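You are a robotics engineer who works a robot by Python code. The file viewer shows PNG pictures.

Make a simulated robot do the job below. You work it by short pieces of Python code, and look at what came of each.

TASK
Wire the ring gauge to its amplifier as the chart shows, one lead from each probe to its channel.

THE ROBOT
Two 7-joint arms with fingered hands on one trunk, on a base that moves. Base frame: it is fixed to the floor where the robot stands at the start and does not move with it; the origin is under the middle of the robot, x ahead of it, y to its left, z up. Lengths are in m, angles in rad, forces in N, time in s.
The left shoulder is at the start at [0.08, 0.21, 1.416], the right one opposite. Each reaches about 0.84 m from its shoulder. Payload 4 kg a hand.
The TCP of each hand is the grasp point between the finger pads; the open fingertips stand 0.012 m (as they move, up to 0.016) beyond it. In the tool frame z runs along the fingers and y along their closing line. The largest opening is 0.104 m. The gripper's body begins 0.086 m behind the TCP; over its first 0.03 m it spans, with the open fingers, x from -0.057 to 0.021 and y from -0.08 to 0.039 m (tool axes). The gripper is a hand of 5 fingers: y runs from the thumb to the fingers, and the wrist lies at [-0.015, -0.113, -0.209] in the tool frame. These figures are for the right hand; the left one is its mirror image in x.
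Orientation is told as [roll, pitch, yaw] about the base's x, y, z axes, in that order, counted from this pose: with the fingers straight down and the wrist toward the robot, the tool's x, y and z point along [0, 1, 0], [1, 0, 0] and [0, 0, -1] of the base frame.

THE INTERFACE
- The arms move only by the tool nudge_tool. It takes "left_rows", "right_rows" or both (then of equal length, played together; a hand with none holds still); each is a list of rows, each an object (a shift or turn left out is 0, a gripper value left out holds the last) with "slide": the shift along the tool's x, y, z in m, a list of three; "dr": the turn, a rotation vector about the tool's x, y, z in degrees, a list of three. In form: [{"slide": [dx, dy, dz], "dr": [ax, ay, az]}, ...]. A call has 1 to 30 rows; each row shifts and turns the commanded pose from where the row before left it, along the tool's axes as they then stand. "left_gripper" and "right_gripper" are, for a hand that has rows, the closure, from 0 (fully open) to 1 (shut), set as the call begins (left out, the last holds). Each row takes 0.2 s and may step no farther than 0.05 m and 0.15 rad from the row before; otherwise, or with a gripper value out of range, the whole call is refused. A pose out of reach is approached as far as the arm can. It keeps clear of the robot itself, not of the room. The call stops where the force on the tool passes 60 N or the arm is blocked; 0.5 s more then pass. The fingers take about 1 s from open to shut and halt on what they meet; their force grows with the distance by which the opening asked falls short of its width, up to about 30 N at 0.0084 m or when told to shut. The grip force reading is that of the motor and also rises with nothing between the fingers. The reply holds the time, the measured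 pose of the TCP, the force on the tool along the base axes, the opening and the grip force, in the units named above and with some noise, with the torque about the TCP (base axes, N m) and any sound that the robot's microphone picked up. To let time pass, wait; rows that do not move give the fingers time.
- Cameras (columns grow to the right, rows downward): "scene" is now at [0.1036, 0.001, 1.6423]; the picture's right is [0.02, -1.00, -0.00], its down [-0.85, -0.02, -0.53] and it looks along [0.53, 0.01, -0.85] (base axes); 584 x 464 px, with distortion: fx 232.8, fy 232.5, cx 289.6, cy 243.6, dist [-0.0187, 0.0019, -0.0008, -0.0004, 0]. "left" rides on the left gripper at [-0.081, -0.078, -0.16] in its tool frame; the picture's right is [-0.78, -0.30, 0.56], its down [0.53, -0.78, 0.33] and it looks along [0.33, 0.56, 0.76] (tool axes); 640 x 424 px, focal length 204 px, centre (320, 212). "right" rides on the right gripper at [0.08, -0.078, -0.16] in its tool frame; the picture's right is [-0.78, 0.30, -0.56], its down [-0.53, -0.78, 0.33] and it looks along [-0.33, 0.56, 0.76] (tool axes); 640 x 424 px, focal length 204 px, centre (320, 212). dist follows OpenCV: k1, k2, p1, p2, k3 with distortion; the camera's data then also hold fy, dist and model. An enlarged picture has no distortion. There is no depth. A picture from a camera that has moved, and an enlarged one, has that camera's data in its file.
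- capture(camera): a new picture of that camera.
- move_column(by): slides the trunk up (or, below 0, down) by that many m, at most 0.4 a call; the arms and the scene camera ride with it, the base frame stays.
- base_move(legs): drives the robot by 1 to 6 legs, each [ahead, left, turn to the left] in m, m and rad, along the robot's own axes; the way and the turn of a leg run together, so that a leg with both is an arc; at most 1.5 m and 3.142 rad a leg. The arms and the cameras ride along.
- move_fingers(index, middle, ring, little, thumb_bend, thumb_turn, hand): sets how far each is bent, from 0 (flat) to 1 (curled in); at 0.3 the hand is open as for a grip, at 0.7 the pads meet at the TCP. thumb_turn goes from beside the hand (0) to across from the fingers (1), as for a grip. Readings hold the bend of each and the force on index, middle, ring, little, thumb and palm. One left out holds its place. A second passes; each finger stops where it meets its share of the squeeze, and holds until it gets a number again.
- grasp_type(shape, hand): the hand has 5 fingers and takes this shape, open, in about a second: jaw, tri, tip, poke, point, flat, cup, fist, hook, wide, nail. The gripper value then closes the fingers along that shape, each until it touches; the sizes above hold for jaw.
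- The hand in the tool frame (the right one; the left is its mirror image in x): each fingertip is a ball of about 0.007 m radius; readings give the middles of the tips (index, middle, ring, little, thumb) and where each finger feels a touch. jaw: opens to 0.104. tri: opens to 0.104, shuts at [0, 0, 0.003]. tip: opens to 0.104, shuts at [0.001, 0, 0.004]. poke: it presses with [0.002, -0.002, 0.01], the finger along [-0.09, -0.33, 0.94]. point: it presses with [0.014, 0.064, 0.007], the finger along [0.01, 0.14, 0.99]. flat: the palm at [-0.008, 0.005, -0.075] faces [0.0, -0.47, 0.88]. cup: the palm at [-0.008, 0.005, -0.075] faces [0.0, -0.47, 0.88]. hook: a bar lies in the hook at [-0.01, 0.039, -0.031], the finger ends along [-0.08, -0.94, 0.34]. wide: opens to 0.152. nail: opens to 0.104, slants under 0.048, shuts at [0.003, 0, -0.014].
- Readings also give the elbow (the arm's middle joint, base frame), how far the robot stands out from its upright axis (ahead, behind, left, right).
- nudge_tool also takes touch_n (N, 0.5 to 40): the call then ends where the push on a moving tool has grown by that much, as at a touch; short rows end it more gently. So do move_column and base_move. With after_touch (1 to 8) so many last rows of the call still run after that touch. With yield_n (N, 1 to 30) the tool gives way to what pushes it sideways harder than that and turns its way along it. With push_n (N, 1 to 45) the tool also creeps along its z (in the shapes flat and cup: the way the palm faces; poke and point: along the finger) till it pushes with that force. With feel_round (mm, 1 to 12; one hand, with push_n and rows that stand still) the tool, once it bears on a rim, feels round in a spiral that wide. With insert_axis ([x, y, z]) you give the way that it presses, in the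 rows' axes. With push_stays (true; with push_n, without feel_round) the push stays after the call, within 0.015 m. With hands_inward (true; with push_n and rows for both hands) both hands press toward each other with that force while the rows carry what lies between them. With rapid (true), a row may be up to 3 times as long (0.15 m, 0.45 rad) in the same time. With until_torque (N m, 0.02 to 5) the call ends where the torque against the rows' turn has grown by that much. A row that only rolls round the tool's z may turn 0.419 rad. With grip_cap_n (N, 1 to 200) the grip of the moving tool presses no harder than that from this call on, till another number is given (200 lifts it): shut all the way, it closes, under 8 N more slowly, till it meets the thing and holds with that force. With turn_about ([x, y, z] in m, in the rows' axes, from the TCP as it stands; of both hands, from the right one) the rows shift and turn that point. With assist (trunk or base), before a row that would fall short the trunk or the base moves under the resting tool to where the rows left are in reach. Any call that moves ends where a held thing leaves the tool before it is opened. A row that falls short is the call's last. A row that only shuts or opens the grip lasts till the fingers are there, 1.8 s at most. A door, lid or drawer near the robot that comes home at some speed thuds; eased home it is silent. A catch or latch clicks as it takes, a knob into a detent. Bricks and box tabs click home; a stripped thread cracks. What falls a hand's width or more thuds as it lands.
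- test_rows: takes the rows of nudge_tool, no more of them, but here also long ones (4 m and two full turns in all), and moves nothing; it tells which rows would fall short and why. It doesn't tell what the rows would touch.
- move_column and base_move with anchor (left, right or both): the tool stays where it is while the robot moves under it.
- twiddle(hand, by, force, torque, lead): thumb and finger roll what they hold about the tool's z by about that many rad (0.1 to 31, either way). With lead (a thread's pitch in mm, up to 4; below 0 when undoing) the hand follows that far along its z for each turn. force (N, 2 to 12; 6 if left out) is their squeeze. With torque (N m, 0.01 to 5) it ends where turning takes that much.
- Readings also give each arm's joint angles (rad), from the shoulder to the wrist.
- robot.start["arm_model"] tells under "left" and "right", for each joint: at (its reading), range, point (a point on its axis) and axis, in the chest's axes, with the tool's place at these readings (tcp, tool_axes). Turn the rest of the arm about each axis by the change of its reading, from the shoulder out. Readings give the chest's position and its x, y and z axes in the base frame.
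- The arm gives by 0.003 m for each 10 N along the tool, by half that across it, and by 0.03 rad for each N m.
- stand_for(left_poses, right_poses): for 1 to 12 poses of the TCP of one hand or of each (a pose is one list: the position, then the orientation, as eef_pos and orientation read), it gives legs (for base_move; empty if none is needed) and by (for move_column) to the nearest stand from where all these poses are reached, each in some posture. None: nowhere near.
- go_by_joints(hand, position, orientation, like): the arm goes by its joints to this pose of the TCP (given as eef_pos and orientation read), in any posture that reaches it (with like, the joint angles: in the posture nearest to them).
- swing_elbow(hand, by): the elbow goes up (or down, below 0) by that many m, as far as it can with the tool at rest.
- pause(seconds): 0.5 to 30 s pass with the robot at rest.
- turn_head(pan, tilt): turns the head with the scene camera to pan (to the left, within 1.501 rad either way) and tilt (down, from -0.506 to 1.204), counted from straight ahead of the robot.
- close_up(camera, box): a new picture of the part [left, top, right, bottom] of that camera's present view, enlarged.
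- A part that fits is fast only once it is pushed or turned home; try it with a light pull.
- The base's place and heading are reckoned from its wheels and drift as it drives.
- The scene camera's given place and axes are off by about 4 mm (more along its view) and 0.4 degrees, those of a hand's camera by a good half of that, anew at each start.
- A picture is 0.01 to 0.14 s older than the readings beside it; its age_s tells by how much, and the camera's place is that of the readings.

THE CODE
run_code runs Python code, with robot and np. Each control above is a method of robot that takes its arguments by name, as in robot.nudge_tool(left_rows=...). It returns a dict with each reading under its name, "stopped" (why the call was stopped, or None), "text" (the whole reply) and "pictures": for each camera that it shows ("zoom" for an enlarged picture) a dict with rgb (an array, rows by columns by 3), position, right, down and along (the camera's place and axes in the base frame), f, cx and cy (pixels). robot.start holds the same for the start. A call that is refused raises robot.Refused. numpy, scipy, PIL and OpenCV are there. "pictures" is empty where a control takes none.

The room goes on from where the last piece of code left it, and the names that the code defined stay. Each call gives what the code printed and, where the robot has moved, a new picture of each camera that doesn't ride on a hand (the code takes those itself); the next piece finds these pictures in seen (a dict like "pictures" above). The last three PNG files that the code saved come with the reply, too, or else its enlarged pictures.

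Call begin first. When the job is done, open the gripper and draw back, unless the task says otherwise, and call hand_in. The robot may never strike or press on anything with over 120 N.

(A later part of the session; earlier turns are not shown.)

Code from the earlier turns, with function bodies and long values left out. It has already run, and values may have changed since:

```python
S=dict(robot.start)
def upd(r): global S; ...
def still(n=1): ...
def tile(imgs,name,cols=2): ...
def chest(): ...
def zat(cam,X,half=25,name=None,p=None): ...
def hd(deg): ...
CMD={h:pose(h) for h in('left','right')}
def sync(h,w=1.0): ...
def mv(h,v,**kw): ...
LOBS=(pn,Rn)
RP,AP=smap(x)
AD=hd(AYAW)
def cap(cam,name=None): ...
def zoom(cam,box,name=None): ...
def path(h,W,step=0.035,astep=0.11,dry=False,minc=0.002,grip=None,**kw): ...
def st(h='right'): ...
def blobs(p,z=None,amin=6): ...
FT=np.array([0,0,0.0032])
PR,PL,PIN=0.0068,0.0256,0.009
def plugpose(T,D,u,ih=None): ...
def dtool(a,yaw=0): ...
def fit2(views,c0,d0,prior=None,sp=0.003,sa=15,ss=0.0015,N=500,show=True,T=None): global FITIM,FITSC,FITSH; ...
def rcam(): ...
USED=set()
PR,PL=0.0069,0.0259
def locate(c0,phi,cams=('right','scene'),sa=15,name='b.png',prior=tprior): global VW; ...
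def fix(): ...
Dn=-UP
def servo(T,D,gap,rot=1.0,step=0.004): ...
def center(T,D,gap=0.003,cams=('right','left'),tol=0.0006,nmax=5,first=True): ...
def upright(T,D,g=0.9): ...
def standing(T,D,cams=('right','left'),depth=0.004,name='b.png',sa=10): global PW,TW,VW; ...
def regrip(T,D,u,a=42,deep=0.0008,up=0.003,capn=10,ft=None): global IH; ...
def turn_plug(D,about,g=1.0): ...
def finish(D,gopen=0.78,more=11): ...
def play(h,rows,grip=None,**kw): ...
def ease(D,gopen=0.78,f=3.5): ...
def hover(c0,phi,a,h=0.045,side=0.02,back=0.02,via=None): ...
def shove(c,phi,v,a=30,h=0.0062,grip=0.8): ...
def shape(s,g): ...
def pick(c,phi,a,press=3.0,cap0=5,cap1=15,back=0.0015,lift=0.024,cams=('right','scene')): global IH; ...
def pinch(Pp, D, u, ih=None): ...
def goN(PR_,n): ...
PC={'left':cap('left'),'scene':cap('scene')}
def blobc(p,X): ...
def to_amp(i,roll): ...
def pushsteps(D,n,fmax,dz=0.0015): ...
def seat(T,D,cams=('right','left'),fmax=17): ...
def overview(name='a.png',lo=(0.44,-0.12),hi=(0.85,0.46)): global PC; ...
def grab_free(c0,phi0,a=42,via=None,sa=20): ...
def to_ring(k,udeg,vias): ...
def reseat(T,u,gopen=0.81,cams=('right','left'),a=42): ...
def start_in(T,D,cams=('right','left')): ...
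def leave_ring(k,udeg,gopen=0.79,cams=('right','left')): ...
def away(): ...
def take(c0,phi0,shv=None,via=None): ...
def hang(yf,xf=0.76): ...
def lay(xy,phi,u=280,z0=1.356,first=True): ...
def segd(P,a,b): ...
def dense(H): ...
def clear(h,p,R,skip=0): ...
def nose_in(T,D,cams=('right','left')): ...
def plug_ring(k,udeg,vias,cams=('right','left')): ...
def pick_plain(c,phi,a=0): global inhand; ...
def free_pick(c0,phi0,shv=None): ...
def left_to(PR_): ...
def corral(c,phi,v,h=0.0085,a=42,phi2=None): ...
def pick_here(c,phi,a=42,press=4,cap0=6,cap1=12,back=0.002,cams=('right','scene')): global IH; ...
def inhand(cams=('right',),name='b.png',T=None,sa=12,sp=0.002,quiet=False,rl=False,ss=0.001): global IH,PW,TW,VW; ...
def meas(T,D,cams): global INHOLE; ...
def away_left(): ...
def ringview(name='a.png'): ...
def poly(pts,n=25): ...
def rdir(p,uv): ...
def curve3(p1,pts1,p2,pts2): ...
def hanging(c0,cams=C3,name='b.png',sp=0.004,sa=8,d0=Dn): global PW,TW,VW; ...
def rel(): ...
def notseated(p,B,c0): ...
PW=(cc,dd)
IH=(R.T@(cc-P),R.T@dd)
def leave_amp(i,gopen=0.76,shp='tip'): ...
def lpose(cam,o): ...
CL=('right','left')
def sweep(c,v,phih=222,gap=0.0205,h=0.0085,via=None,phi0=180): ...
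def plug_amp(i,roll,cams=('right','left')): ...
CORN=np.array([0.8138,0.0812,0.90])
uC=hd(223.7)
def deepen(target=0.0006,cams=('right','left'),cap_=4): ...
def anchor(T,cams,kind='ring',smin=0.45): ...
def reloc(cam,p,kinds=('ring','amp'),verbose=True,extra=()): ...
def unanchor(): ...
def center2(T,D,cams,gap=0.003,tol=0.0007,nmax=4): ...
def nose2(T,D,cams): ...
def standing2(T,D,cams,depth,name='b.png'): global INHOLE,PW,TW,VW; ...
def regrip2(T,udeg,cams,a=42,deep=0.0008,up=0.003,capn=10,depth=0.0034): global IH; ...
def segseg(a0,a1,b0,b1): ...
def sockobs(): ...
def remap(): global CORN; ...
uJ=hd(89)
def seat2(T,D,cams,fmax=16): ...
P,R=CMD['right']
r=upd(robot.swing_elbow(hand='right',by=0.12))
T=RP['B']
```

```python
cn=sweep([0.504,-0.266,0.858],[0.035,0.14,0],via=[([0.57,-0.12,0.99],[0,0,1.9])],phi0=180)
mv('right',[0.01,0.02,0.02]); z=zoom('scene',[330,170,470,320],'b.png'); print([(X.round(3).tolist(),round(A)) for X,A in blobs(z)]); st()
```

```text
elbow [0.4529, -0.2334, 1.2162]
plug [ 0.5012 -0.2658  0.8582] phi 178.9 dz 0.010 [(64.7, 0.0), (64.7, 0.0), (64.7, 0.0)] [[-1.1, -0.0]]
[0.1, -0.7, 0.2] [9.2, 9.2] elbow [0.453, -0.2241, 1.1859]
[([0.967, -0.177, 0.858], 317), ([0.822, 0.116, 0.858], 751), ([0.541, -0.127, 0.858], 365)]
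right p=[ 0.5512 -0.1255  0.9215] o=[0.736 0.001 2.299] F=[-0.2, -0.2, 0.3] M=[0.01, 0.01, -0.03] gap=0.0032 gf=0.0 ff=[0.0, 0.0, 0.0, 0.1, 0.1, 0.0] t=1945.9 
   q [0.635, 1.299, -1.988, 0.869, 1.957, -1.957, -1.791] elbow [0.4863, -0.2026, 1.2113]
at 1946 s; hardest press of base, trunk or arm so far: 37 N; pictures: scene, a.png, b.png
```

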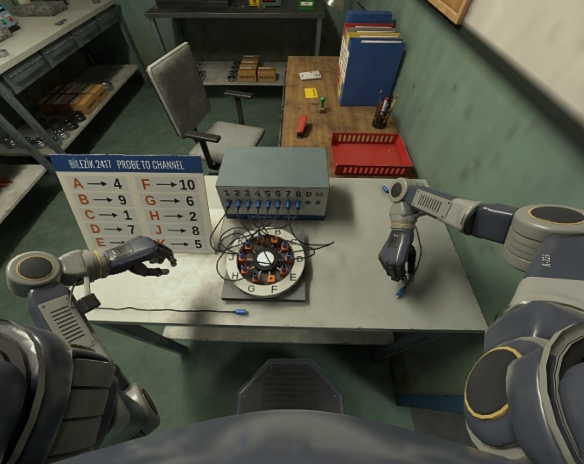

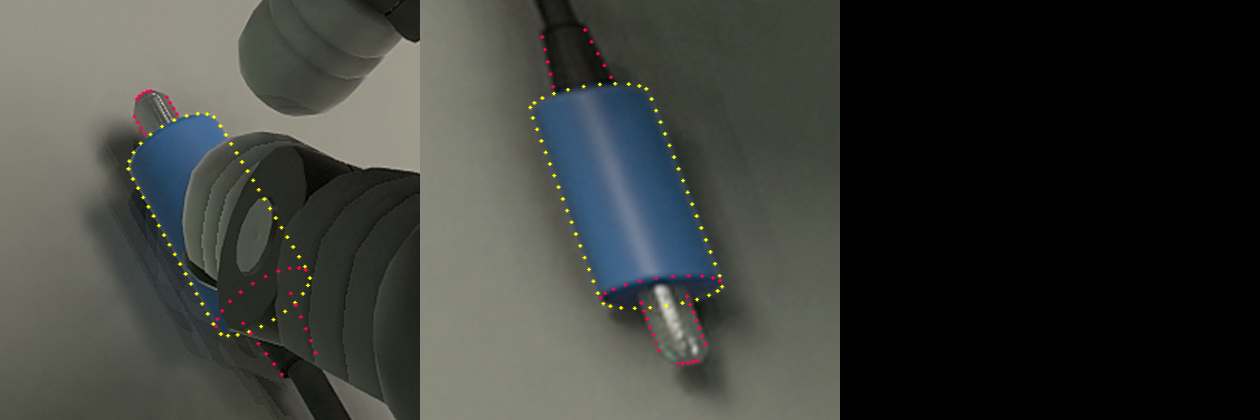

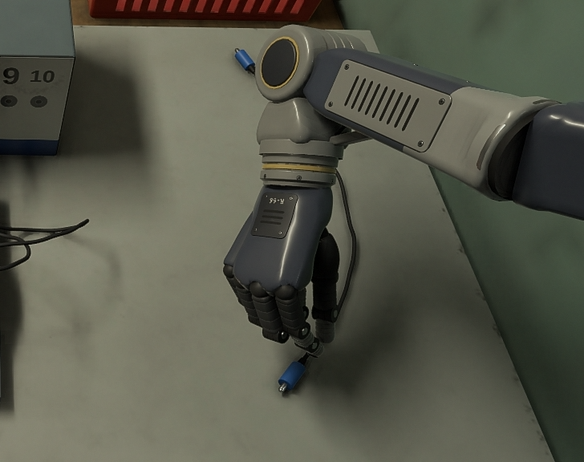

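```python
c,phi=locate([0.541,-0.127,0.858],138,cams=('scene',),sa=15,name=None)
ok=take(c,phi); print(ok); rel(); st()
```

```text
plug [ 0.5397 -0.1263  0.8579] phi 135.7 dz -0.009 [(43.0, 0.0), (43.0, 0.0), (42.9, 0.5)] []
plug [ 0.5408 -0.1275  0.8574] phi 135.7 dz -0.001 [(97.7, 0.0), (97.7, 0.0), (97.7, 0.0)] [[0.9, -0.7]]
STOPPED: stopped in row 9 (right hand): the force on the tool changed by as much as was asked; the commanded pose now lies on the row's line, as far along as the tool got
down [0.8, 0.0, 5.5] [1.2, 0.1, 0.1, 0.0, 4.6, 0.1] [6.2, 7.1]
shut [-0.7, 0.4, 5.1] [4.3, 0.0, 0.0, 0.1, 4.3, 0.0] 0.0103
held [6.1, 0.0, 0.0, 0.0, 6.0, 0.1] 0.0086
in tool [  5.7  -1.6 -12.6] a,yaw [24.9 -0.7] [(78.7, 0.0), (78.7, 0.0), (78.6, 0.0)] shift [[0.5, -1.0]]
True
deep -0.4 along 3.3 side 0.9 a,yaw [24.9 -0.7]
right p=[ 0.5421 -0.126   0.8654] o=[0.454 0.001 0.804] F=[0.8, -0.2, 0.2] M=[-0.01, -0.04, -0.01] gap=0.0086 gf=6.8 ff=[6.1, 0.0, 0.0, 0.0, 6.0, 0.1] t=1963.5 
   q [1.524, 1.112, -1.915, 1.311, 2.025, -1.148, -1.068] elbow [0.2623, -0.2822, 1.1605]
at 1964 s; hardest press of base, trunk or arm so far: 37 N; pictures: scene, a.png, b.png
```

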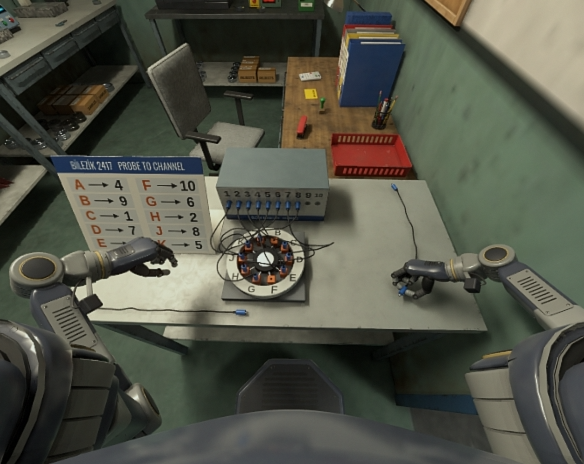

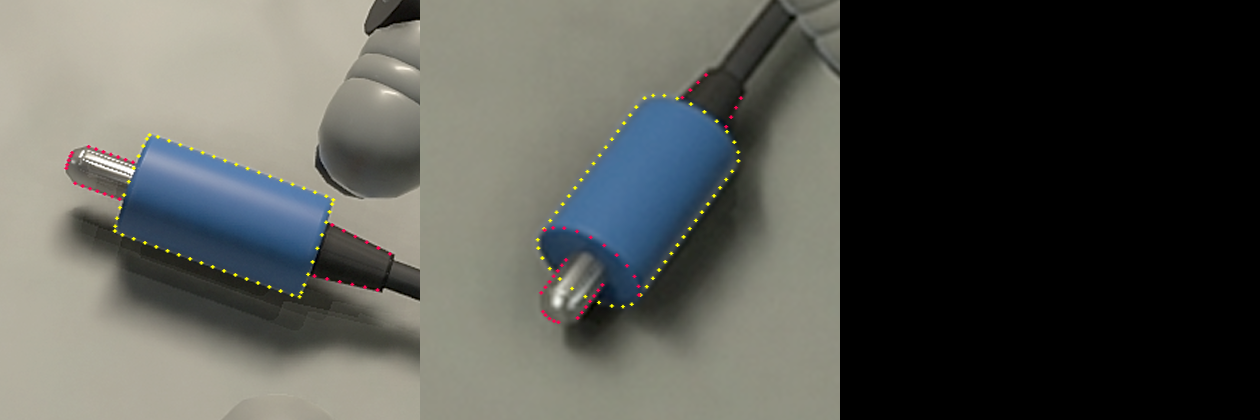

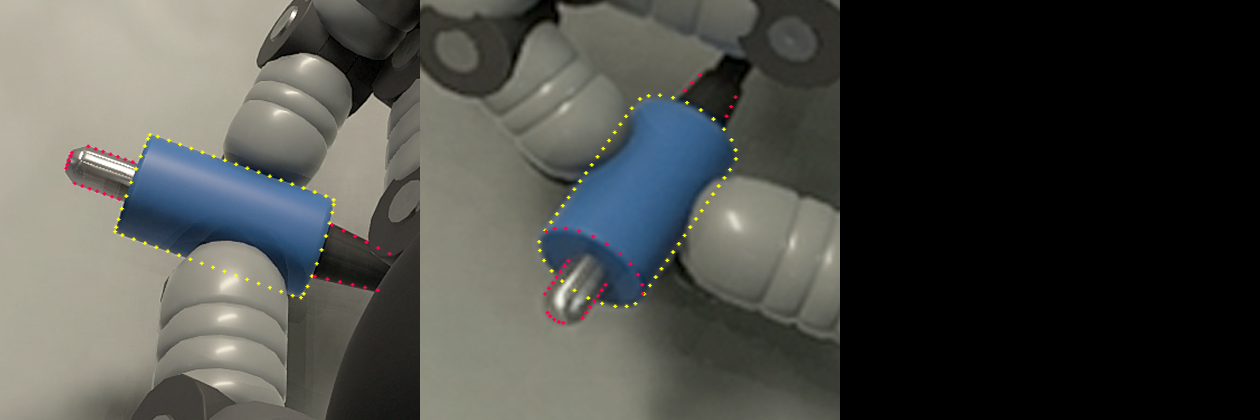

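```python
hang(-0.05,0.75); print(S['right_finger_gap'],S['right_contact_force'])
lay((0.52,0.0),185,first=True); upd(robot.pause(seconds=1)); o=overview('a.png'); print(o)
X=[x for x,A in o if x[1]<0.12 and x[1]>-0.1]; print(X)
c,phi=locate(np.array(X[0]),180,cams=('scene',),sa=30,name=None)
if 160<phi<220 and S['right_finger_gap']>0.005:
    PC['left']=cap('left'); to_amp(9,50); T=AP[9]; servo(T,AD,0.007,step=0.008); ok=center(T,AD,cams=CL); print(ok); st()
```

```text
0.0081 [-0.3, 0.3, -0.5]
[([0.712, 0.338, 0.858], 202), ([0.713, 0.217, 0.858], 149), ([0.666, 0.353, 0.858], 129), ([0.668, 0.203, 0.858], 136), ([0.623, 0.34, 0.858], 146), ([0.619, 0.218, 0.858], 173), ([0.593, 0.302, 0.858], 135), ([0.529, -0.071, 0.858], 375), ([0.484, 0.338, 0.858], 349)]
[[0.529, -0.071, 0.858]]
plug [ 0.5284 -0.0695  0.8579] phi 99.2 dz -0.035 [(43.0, 0.0), (43.0, 0.5), (43.0, 1.4)] []
at 1997 s; hardest press of base, trunk or arm so far: 37 N; pictures: scene, a.png
```

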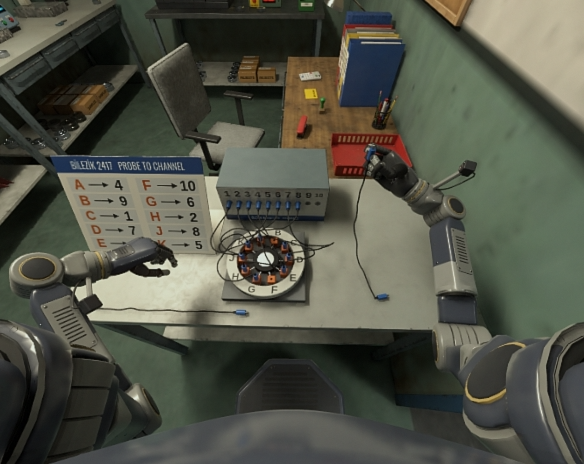

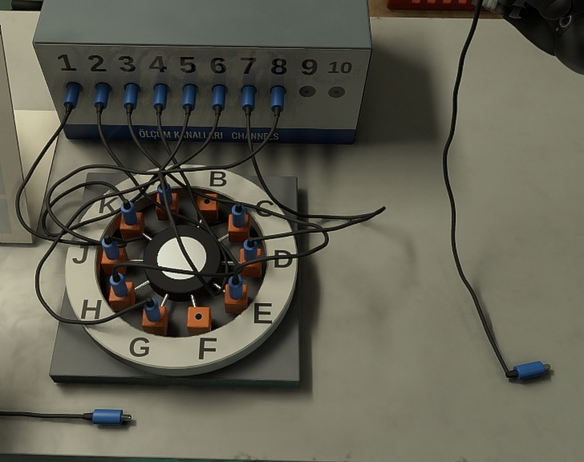

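```python
lay((0.52,0.0),185,first=True); upd(robot.pause(seconds=1)); o=overview('a.png'); print(o)
X=[x for x,A in o if x[1]<0.12 and x[1]>-0.1]; print(X)
c,phi=locate(np.array(X[0]),180,cams=('scene',),sa=30,name=None)
if 160<phi<220 and S['right_finger_gap']>0.005:
    PC['left']=cap('left'); to_amp(9,50); T=AP[9]; servo(T,AD,0.007,step=0.008); ok=center(T,AD,cams=CL); print(ok); st()
```

```text
[([0.713, 0.338, 0.858], 193), ([0.713, 0.217, 0.858], 144), ([0.666, 0.353, 0.858], 128), ([0.667, 0.203, 0.858], 157), ([0.623, 0.34, 0.858], 139), ([0.619, 0.217, 0.858], 166), ([0.593, 0.302, 0.858], 137), ([0.528, 0.001, 0.858], 359), ([0.484, 0.338, 0.858], 347)]
[[0.528, 0.001, 0.858]]
plug [0.5271 0.0007 0.8579] phi 185.4 dz -0.004 [(49.9, 0.0), (49.9, 0.0), (49.9, 0.0)] []
right p=[0.7667 0.1507 0.9365] o=[ 0.425  0.87  -1.611] F=[-0.7, 0.4, 0.4] M=[-0.03, 0.0, 0.0] gap=0.0081 gf=6.5 ff=[5.7, 0.0, 0.1, 0.1, 5.4, 0.0] t=2027.3 
   q [0.389, 0.759, -1.051, 1.398, 0.567, -1.412, 2.574] elbow [0.4418, -0.1002, 1.0637]
in tool [  5.6  -1.6 -12.1] a,yaw [25.1 -1.7] [(66.6, 0.0), (66.6, 0.0), (66.6, 0.0)] shift [[0.3, -0.4]]
tip-socket mm: along -25.2 lateral [0.  0.9 1.7] tilt [0.  0.8 0.8]
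tip-socket mm: along -7.7 lateral [ 0.   0.  -2.1] tilt [ 0.   0.2 -0.1]
tip-socket mm: along -4.5 lateral [-0.  -1.7 -1.8] tilt [-0.  -0.   0.5]
tip-socket mm: along -2.3 lateral [0.  0.1 1.3] tilt [-0.  -0.7  2.1]
tip-socket mm: along -3.1 lateral [0.  0.7 0.7] tilt [0.  0.2 0.1]
tip-socket mm: along -2.4 lateral [-0.  -1.3 -1.3] tilt [ 0.   0.3 -0. ]
tip-socket mm: along -4.6 lateral [-0.  -0.2  0.1] tilt [ 0.   0.2 -0.1]
True
right p=[0.789  0.1498 0.9366] o=[ 0.41   0.871 -1.63 ] F=[0.8, 0.2, -0.1] M=[0.01, 0.02, 0.01] gap=0.0081 gf=6.3 ff=[5.7, 0.0, 0.0, 0.0, 5.5, 0.0] t=2033.8 
   q [0.349, 0.819, -1.037, 1.299, 0.614, -1.381, 2.562] elbow [0.4601, -0.101, 1.0786]
at 2034 s; hardest press of base, trunk or arm so far: 37 N; pictures: scene, a.png, b.png
```

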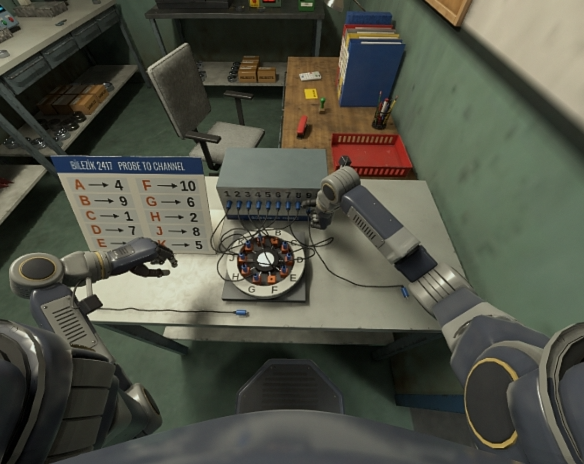

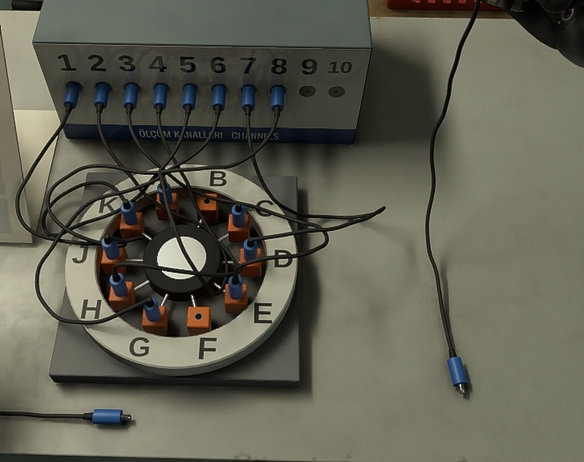

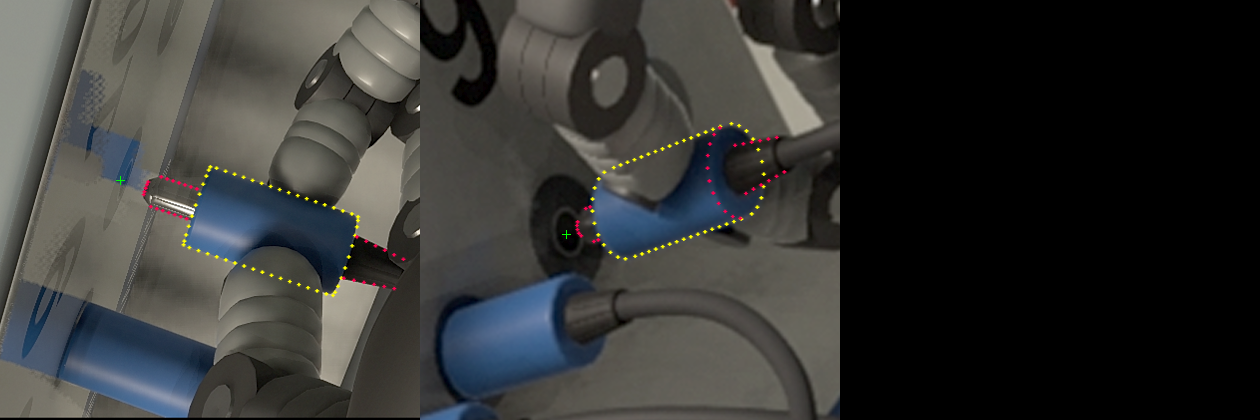

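```python
def avg_off(T,D,cams,n=4):
    E=[]
    for i in range(n):
        play('right',still(1)); inhand(cams,T=T,rl=True,quiet=True,sa=5,sp=0.0015); E.append(PW[0]+PW[1]*(PL/2+PIN)-T)
    E=np.array(E); print((E*1000).round(1).tolist()); return E.mean(0)
anchor(T,('left',),kind='amp')
e=avg_off(T,AD,CL); lat=e-AD*(e@AD); print((lat*1000).round(1))
mv('right',-lat,blend=0); play('right',still(1))
r=mv('right',AD*(0.003-e@AD),step=0.001,touch_n=3.5,blend=0,grip=1.0,grip_cap_n=18); print(S['right_contact_force']); print(meas(T,AD,CL))
```

```text
anchor left True 0.71 [-0.4  2.4]
[[-4.5, -0.3, 0.5], [-4.6, -0.0, -0.1], [-4.6, -0.1, 0.1], [-4.6, -0.0, -0.1]]
[-0.  -0.2  0.1]
[-2.7, 0.3, -0.2]
tip-socket mm: along 2.6 lateral [-0.  -0.6  0.3] tilt [0.  0.9 2.6]
(np.float64(0.002600262646636009), np.float64(2.7344341755967077), np.float64(-0.002253081721027443), np.float64(0.0023253870776947846))
at 2038 s; hardest press of base, trunk or arm so far: 37 N; pictures: scene, b.png
```

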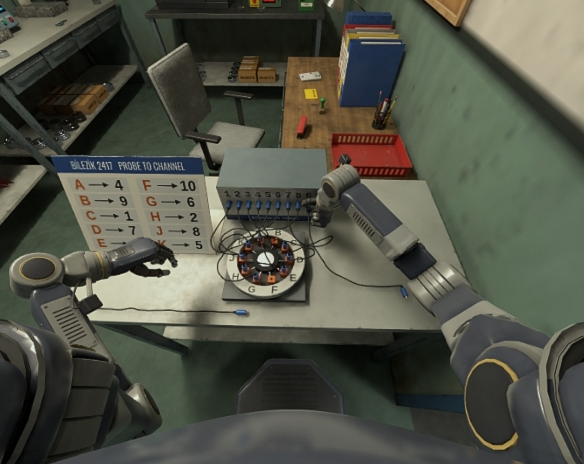

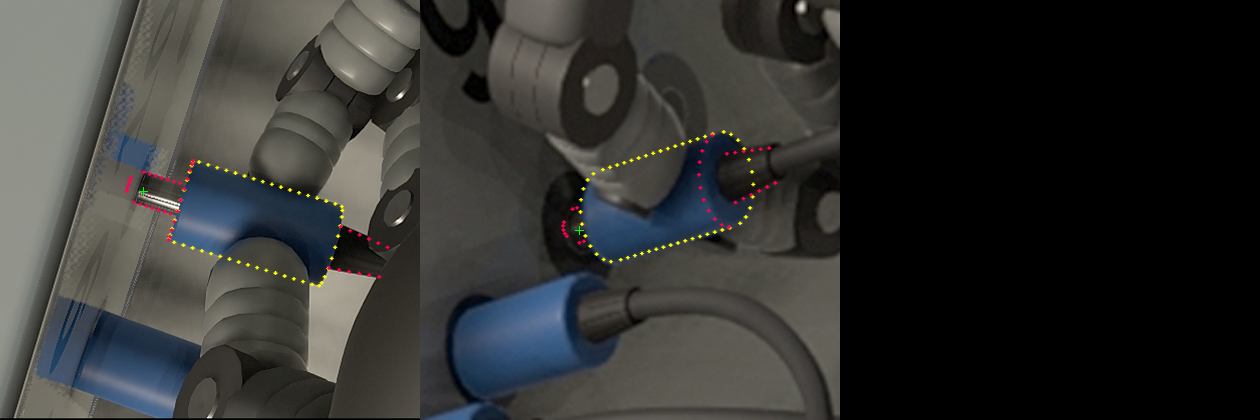

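```python
ok=seat2(T,AD,CL); print(ok); unanchor()
if ok:
    print({k:round(v,3) for k,v in clear('right',*TW).items() if v<0.03}); leave_amp(9,shp='tip')
    z=zoom('scene',[205,175,440,335],'a.png'); print([(X.round(3).tolist(),round(A)) for X,A in blobs(z) if X[1]<0.1])
```

```text
tip-socket mm: along 2.6 lateral [-0.  -0.7  0.4] tilt [0.  0.9 2.6]
   deep -2.2 along 2.3
  push [(5.2, 0.8, 16.2), (6.0, 0.7, 16.5)]
tip-socket mm: along 3.5 lateral [-0.  -1.2  0.1] tilt [0.  0.2 2.1]
   deep -1.2 along 2.1
  push [(6.5, 1.9, 17.0), (7.6, 1.7, 17.6)]
tip-socket mm: along 3.0 lateral [-0.  -0.9 -0.1] tilt [0.  0.5 2. ]
   deep -0.6 along 1.9
  push [(9.3, 1.1, 17.4), (8.7, 1.2, 16.5)]
tip-socket mm: along 6.3 lateral [-0.  -0.3 -0. ] tilt [0.  0.  1.6]
   deep -1.4 along 1.6
  push [(8.0, 1.0, 16.4), {'heard': 'snap'}]
  push [(9.7, 1.2, 16.7), (12.0, 1.1, 17.2), (12.5, 0.3, 17.0)]
tip-socket mm: along 10.3 lateral [-0.  -0.9 -0. ] tilt [-0.  -0.1  1.5]
snapped 0.010317026266304822
True
{'amp': 0.005, 'plugs': 0.012}
ease [12.5, 10.4, 8.4, 6.1, 3.6, 0.5] open F [1.0, 0.3, -0.3] {}
[(68.9, 0.0), (68.9, 0.0), (68.9, 0.0)]
tip-socket mm: along 8.5 lateral [-0.  -1.3  0. ] tilt [-0.  -0.9  0.2]
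[([0.542, -0.136, 0.858], 368)]
at 2060 s; hardest press of base, trunk or arm so far: 37 N; pictures: scene, c.png, b.png, a.png
```

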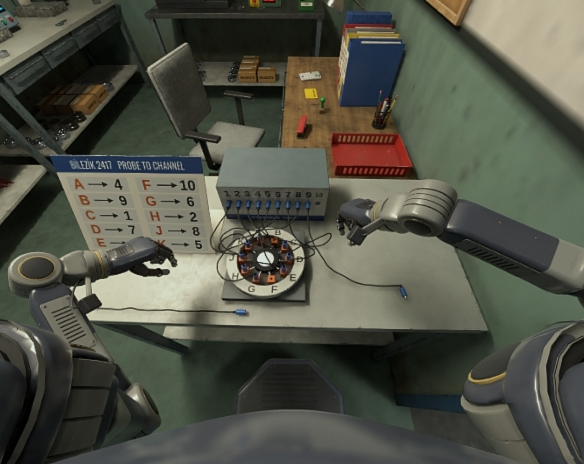

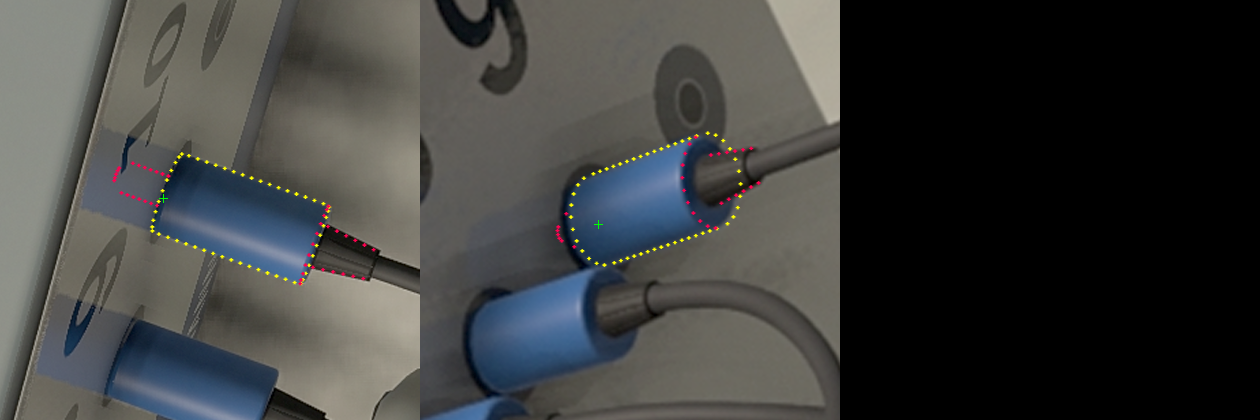

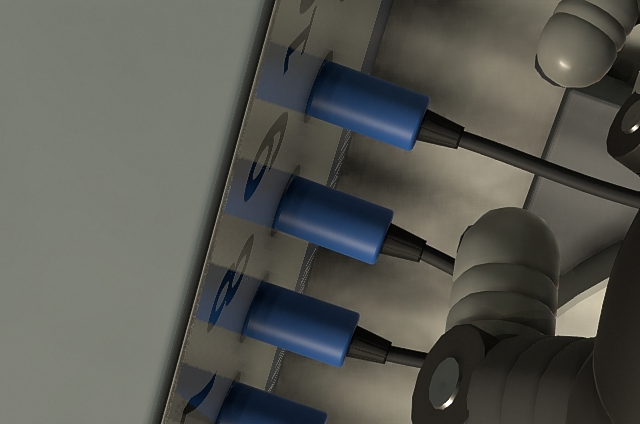

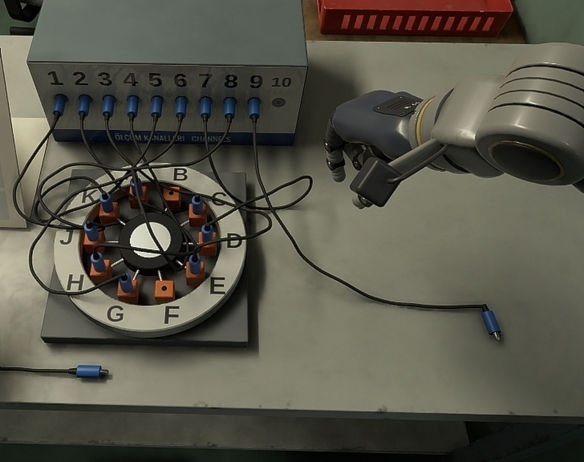

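```python
hover([0.542,-0.136,0.858],190,42,side=-0.03,h=0.05,via=[([0.57,-0.06,0.98],[0,0,1.3])])
c,phi=locate([0.542,-0.136,0.858],190,name='a.png',sa=20)
ok=pick(c,phi,42,press=3,cap0=6,cap1=10,back=0.001); print(ok); rel(); st()
```

```text
plug [ 0.5432 -0.1371  0.8567] phi 187.3 dz 0.007 [(75.4, 0.0), (75.4, 0.0), (75.4, 0.0)] [[0.3, -1.3]]
STOPPED: stopped in row 9 (right hand): the force on the tool changed by as much as was asked; the commanded pose now lies on the row's line, as far along as the tool got
down [0.2, 0.5, 5.2] [2.1, 0.1, 0.0, 0.0, 2.3, 0.0] [6.8, 7.1]
shut [0.0, -1.4, 2.6] [5.2, 0.0, 0.0, 0.0, 7.2, 0.0] 0.0114
held [4.3, 0.0, 0.0, 0.0, 4.2, 0.1] 0.0111
in tool [ 0.8 -0.6  6.5] a,yaw [42.8 -1.5] [(70.2, 0.0), (70.1, 0.0), (70.1, 0.0)] shift [[-0.3, -1.3]]
True
deep -2.1 along 1.6 side 0.9 a,yaw [42.8 -1.5]
right p=[ 0.5488 -0.1345  0.8823] o=[ 0.733 -0.003  1.703] F=[-0.6, -0.4, 0.7] M=[-0.01, 0.0, 0.02] gap=0.0111 gf=4.6 ff=[4.3, 0.0, 0.0, 0.0, 4.2, 0.1] t=2072.6 
   q [0.796, 1.145, -1.824, 0.632, 2.011, -1.876, -1.597] elbow [0.4456, -0.2206, 1.1687]
at 2073 s; hardest press of base, trunk or arm so far: 37 N; pictures: scene, a.png, b.png
```

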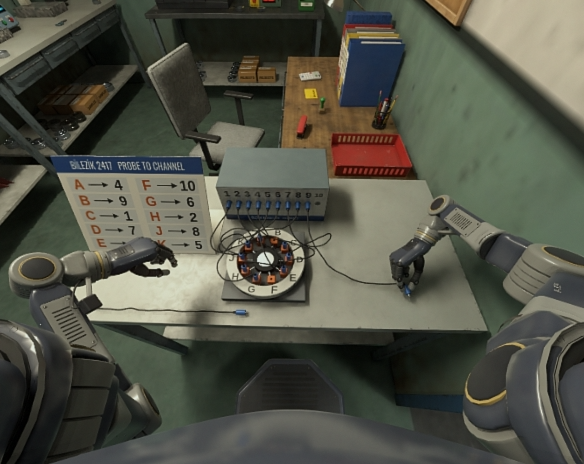

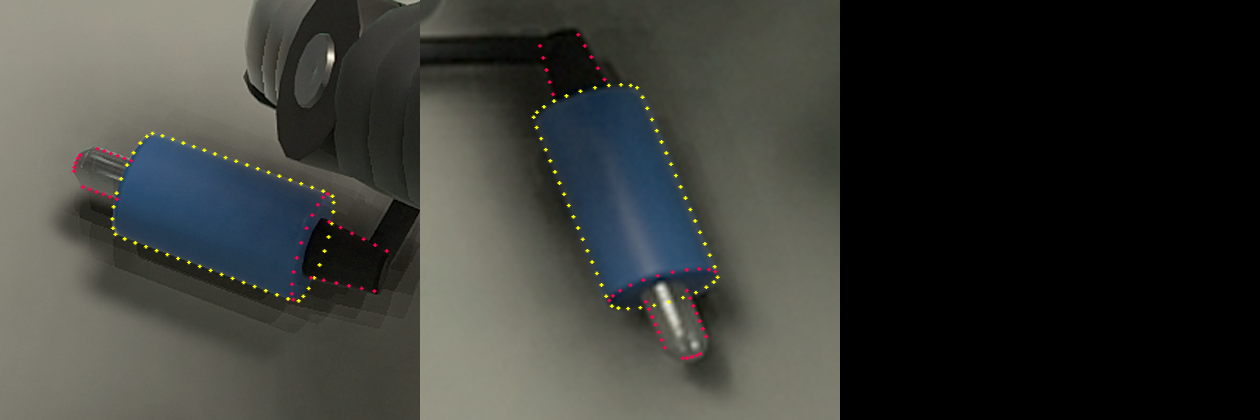

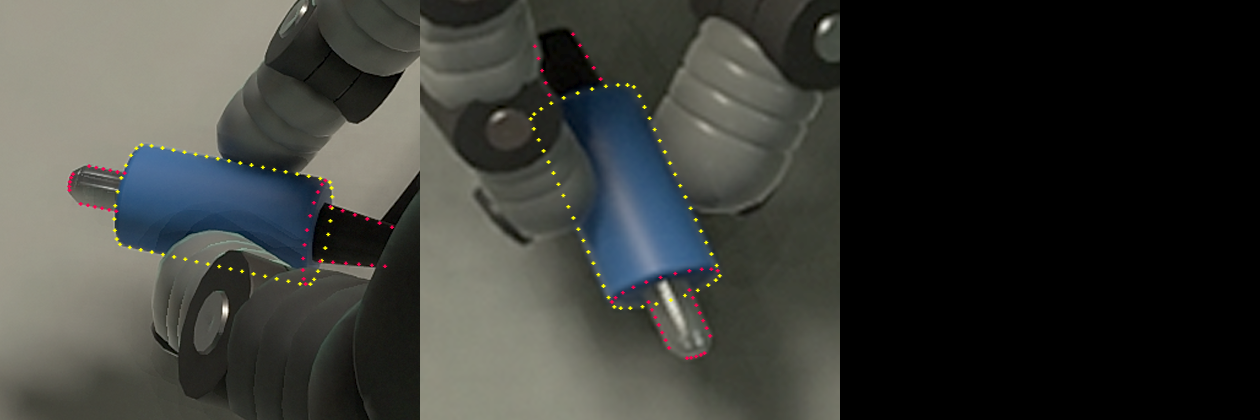

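```python
def corner_push():
    e=PW[0]-CORN; ac=hd(133.7); CMD['right']=TW
    mv('right',-ac*(e@ac)-uC*(e@uC-PR-0.003),step=0.003,blend=0,grip=1.0,grip_cap_n=3); play('right',still(1)); Fm=0
    inhand(CL,sa=6,rl=True,quiet=True,name=None); e=PW[0]-CORN; print('gap %.1f across %.1f'%((e@uC-PR)*1000,e@ac*1000)); mv('right',-ac*(e@ac)*0.8-uC*(e@uC-PR-0.001),blend=0)
    for i in range(14):
        mv('right',-uC*(0.003 if i==0 else 0.001),step=0.001,blend=0); F=np.array(S['right_contact_force'])@uC; print(round(F,1),S['right_finger forces'][0],S['right_finger forces'][4],S['right_finger_gap'],end=' | ')
        if (Fm>4.5 and F<Fm-2.5) or F>13.5: break
        Fm=max(Fm,F)
    mv('right',uC*0.014,step=0.002,blend=0); play('right',still(1),grip=1.0,grip_cap_n=12); inhand(CL,sa=6,sp=0.003,rl=True); print(S['right_finger forces'],S['right_finger_gap']); return rel()
CMD['right']=TW; P,R=CMD['right']
W=[(P+[0.0,0,0.03],R),([0.60,-0.13,0.93],R),plugpose([0.70,-0.09,0.94],[-0.7,-0.2,-0.7],[-0.7,-0.2,0.7]),plugpose(CORN+uC*0.05+[0,0,0.02],Dn,uC),plugpose(CORN+uC*0.016+[0,0,0.01],Dn,uC)]
if path('right',W,dry=True):
    path('right',W,step=0.018,astep=0.07); play('right',still(1)); PC['left']=cap('left')
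    inhand(('right','left'),sa=8,rl=True,name='c.png'); rel(); e=PW[0]-CORN; print('from corner: along u %.1f, across %.1f'%(e@uC*1000,e@hd(133.7)*1000),PW[1].round(3))
    if FITSC[0][0]>45 and abs(e@hd(133.7))<0.008: corner_push()
    z=zoom('scene',[230,150,430,310],'a.png')
```

```text
every row is in reach {'table': 0.023, 'chart': 0.348, 'wall': 0.107, 'ring': 0.083, 'cab': 0.204, 'chart2': 0.345, 'chart3': 0.351, 'amp': 0.016, 'plugs': 0.047}
in tool [ 0.8 -0.7  6.9] a,yaw [39.7 -2.2] [(56.6, 0.0), (56.6, 0.0), (56.6, 0.0)] shift [[-0.0, -0.1]]
deep -2.5 along 1.7 side 0.8 a,yaw [39.7 -2.2]
from corner: along u 14.0, across -3.7 [-0.027 -0.052 -0.998]
gap 2.7 across 1.4
3.6 4.9 3.6 0.0075 | 4.4 5.3 4.0 0.0076 | 3.9 5.3 3.1 0.0076 | 3.5 5.2 3.3 0.0075 | 3.7 5.4 2.7 0.0075 | 2.4 4.6 2.8 0.0074 | 4.8 5.2 3.2 0.0074 | 4.0 5.2 3.2 0.0074 | 5.8 5.1 4.8 0.0074 | 5.2 0.1 4.5 0.0073 | 8.2 0.2 6.1 0.0067 | 9.4 0.2 5.6 0.006 | 10.9 0.2 6.1 0.006 | 11.5 0.1 7.7 0.006 | in tool [ 8.  -0.  -5.6] a,yaw [15.2 -4.7] [(49.5, 0.0), (49.0, 0.1), (31.5, 3.3)] shift [[-0.8, 0.7]]
[5.6, 0.0, 0.0, 0.0, 5.5, 0.1] 0.002
deep 10.7 along 5.1 side 0.6 a,yaw [15.2 -4.7]
at 2091 s; hardest press of base, trunk or arm so far: 37 N; pictures: scene, c.png, b.png, a.png
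```

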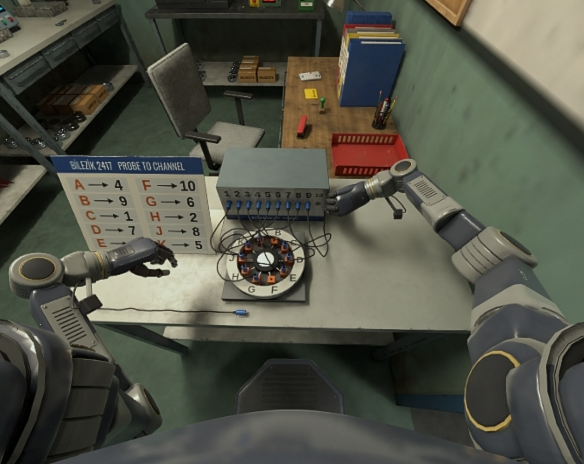

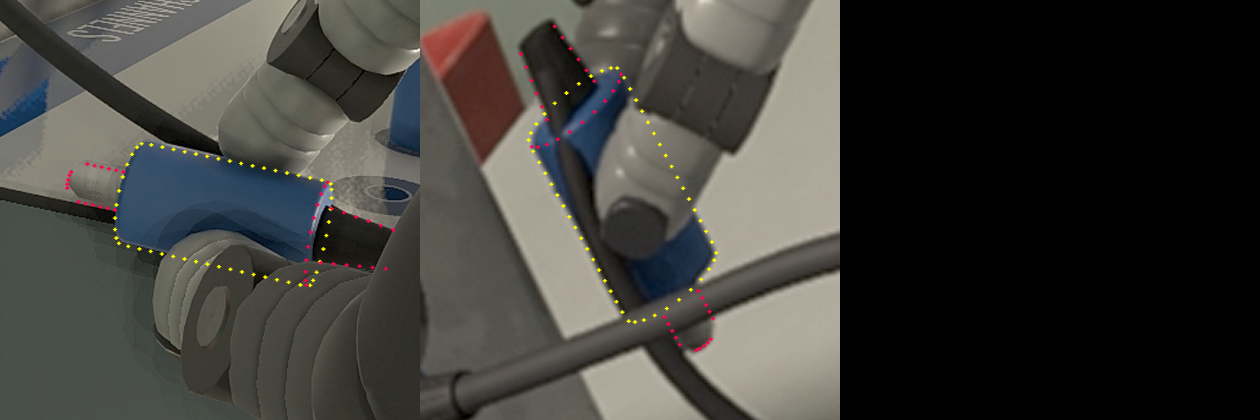

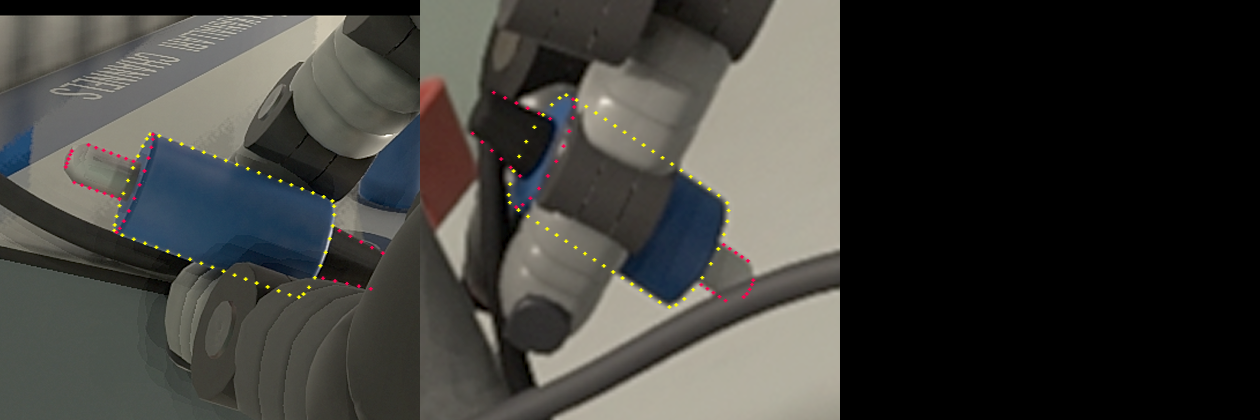

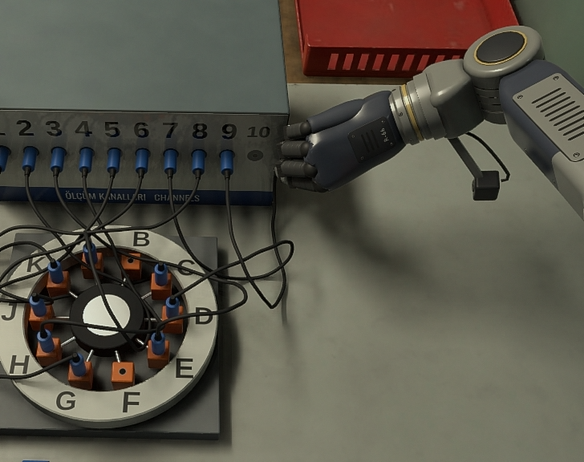

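```python
import inspect
print(CMD['right'],PW,IH)
for c in ['scene','left','right']:
    from PIL import Image
    p=robot.capture(camera=c)['pictures'][c]
    Image.fromarray(p['rgb']).resize((p['rgb'].shape[1]*2,p['rgb'].shape[0]*2)).save(f'v_{c}.png')
```

```text
(array([0.8061, 0.0721, 0.9366]), array([[-0.5039, -0.6874,  0.5231],
       [-0.4575,  0.7261,  0.5133],
       [-0.7326,  0.0194, -0.6804]])) (array([0.7975, 0.0672, 0.9355]), array([-0.2923, -0.3663, -0.8834])) (array([ 0.008 , -0.    , -0.0056]), array([ 0.9619, -0.0815,  0.261 ]))
at 2091 s; hardest press of base, trunk or arm so far: 37 N; pictures: v_scene.png, v_left.png, v_right.png
```

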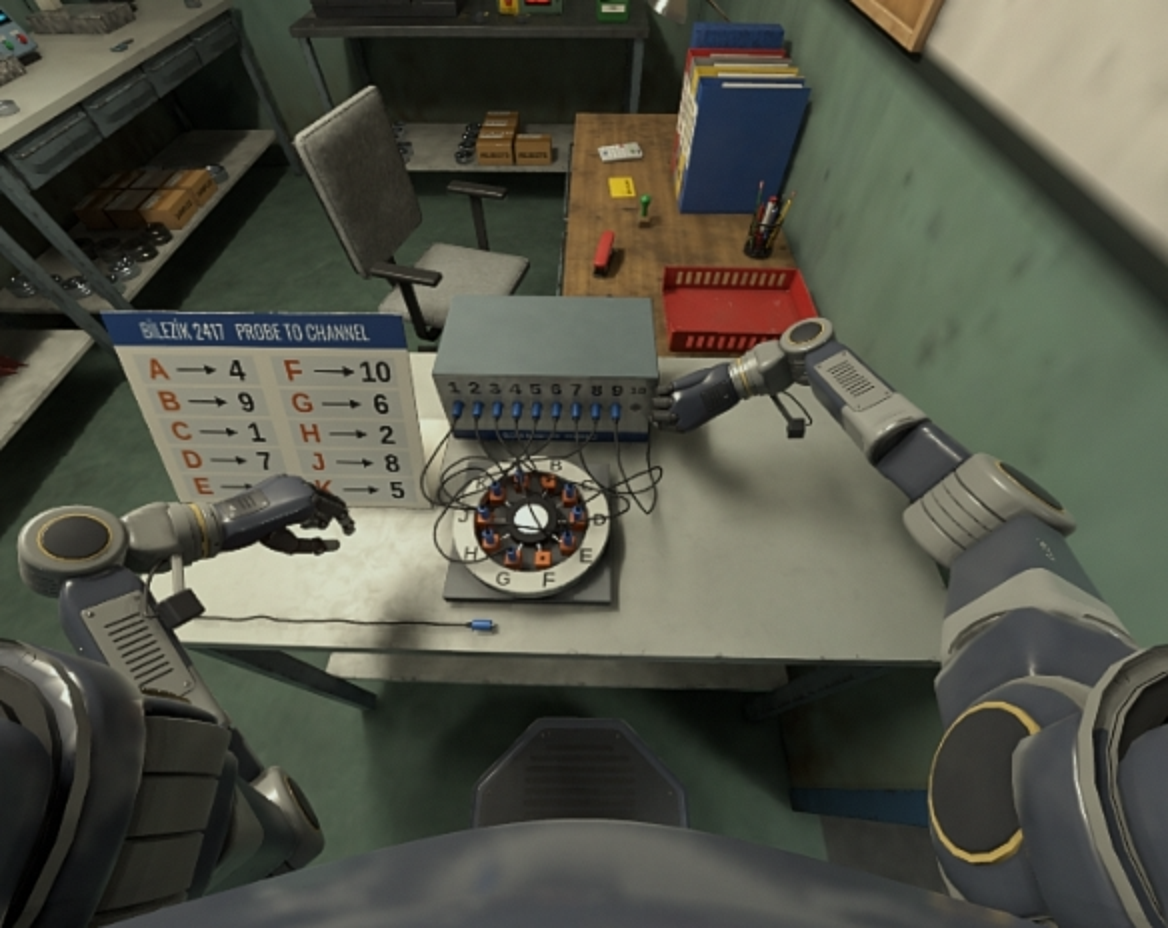

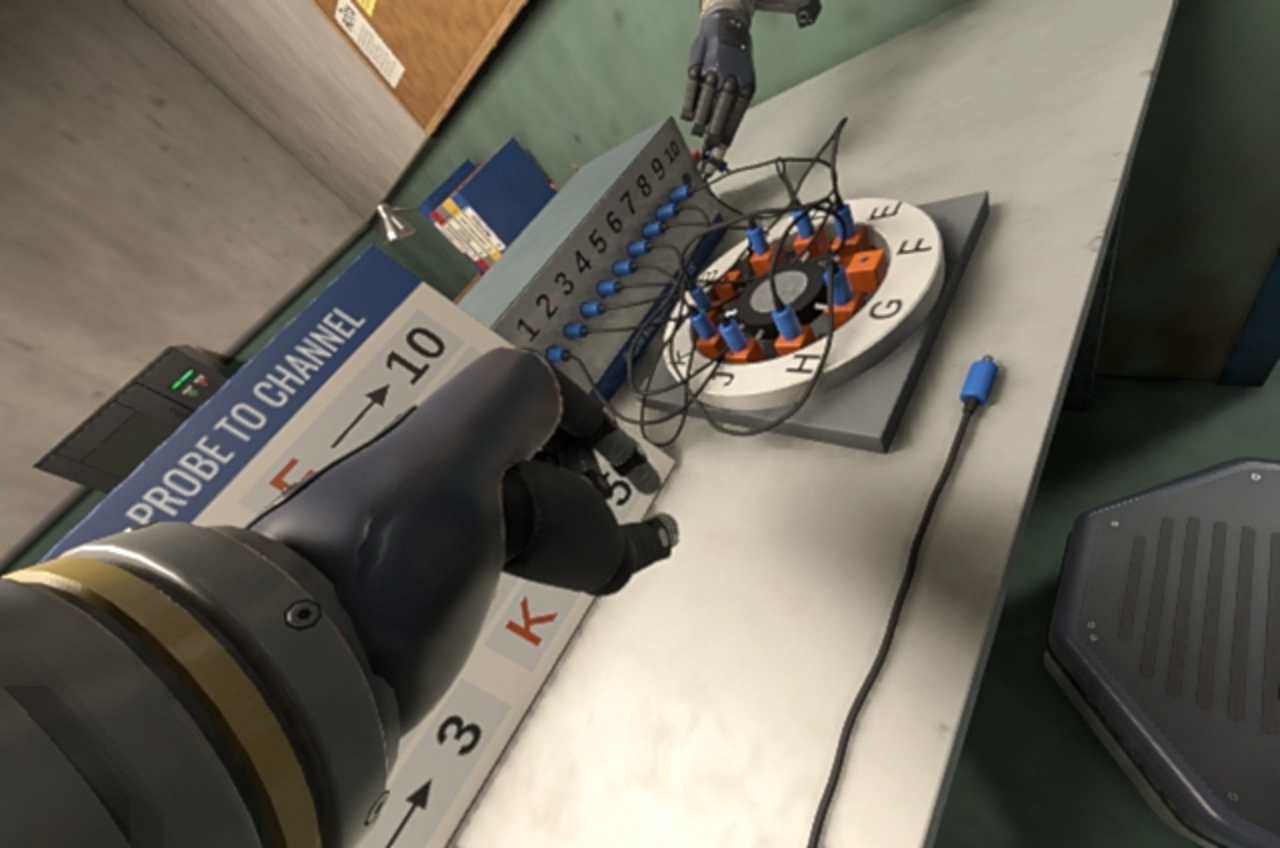

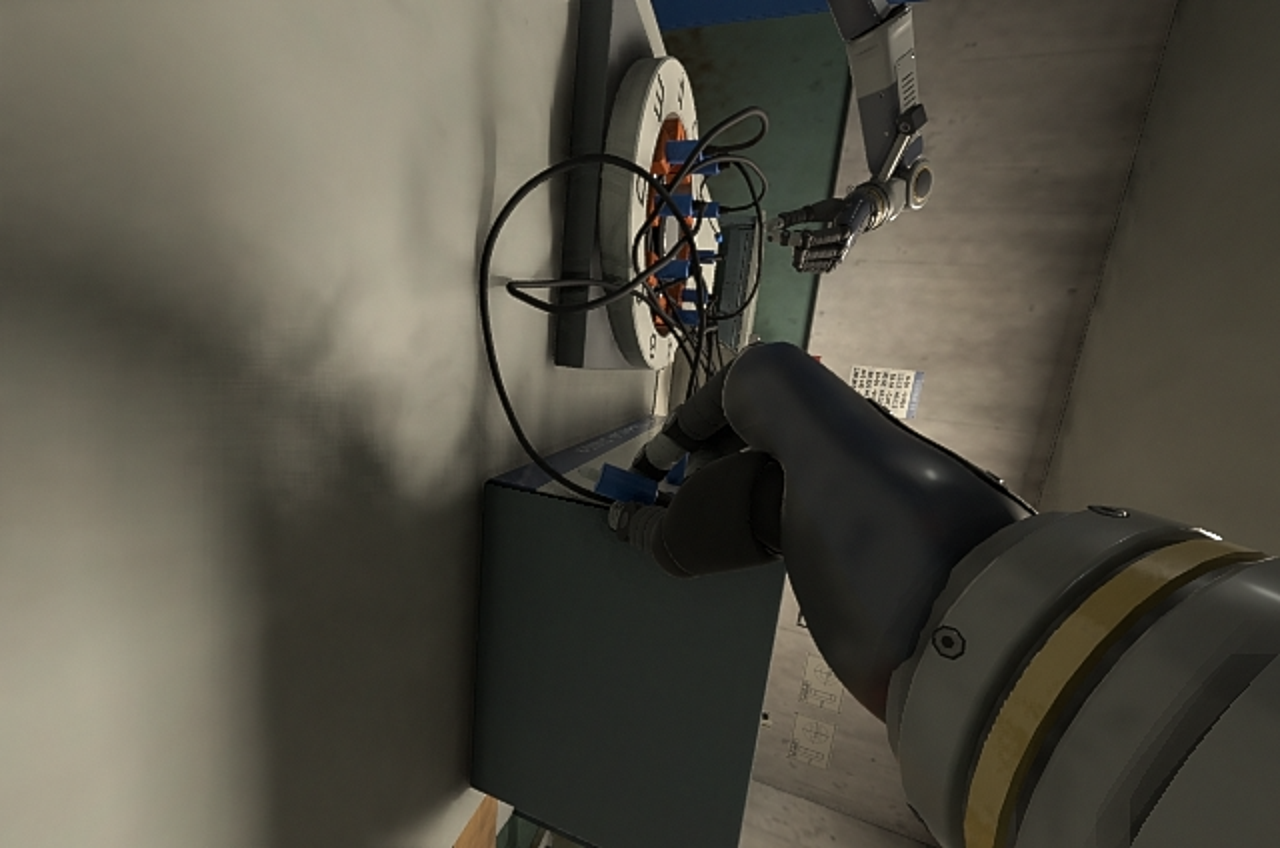

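```python
a=zoom('right',[230,170,400,300]); b=zat('left',[0.78,0.07,0.93],40,None,cap('left')); c=zat('scene',[0.74,0.10,0.92],42,None,cap('scene'))
tile([a['rgb'],b['rgb'],c['rgb']],'a.png',2)
```

```text
at 2091 s; hardest press of base, trunk or arm so far: 37 N; pictures: a.png
```

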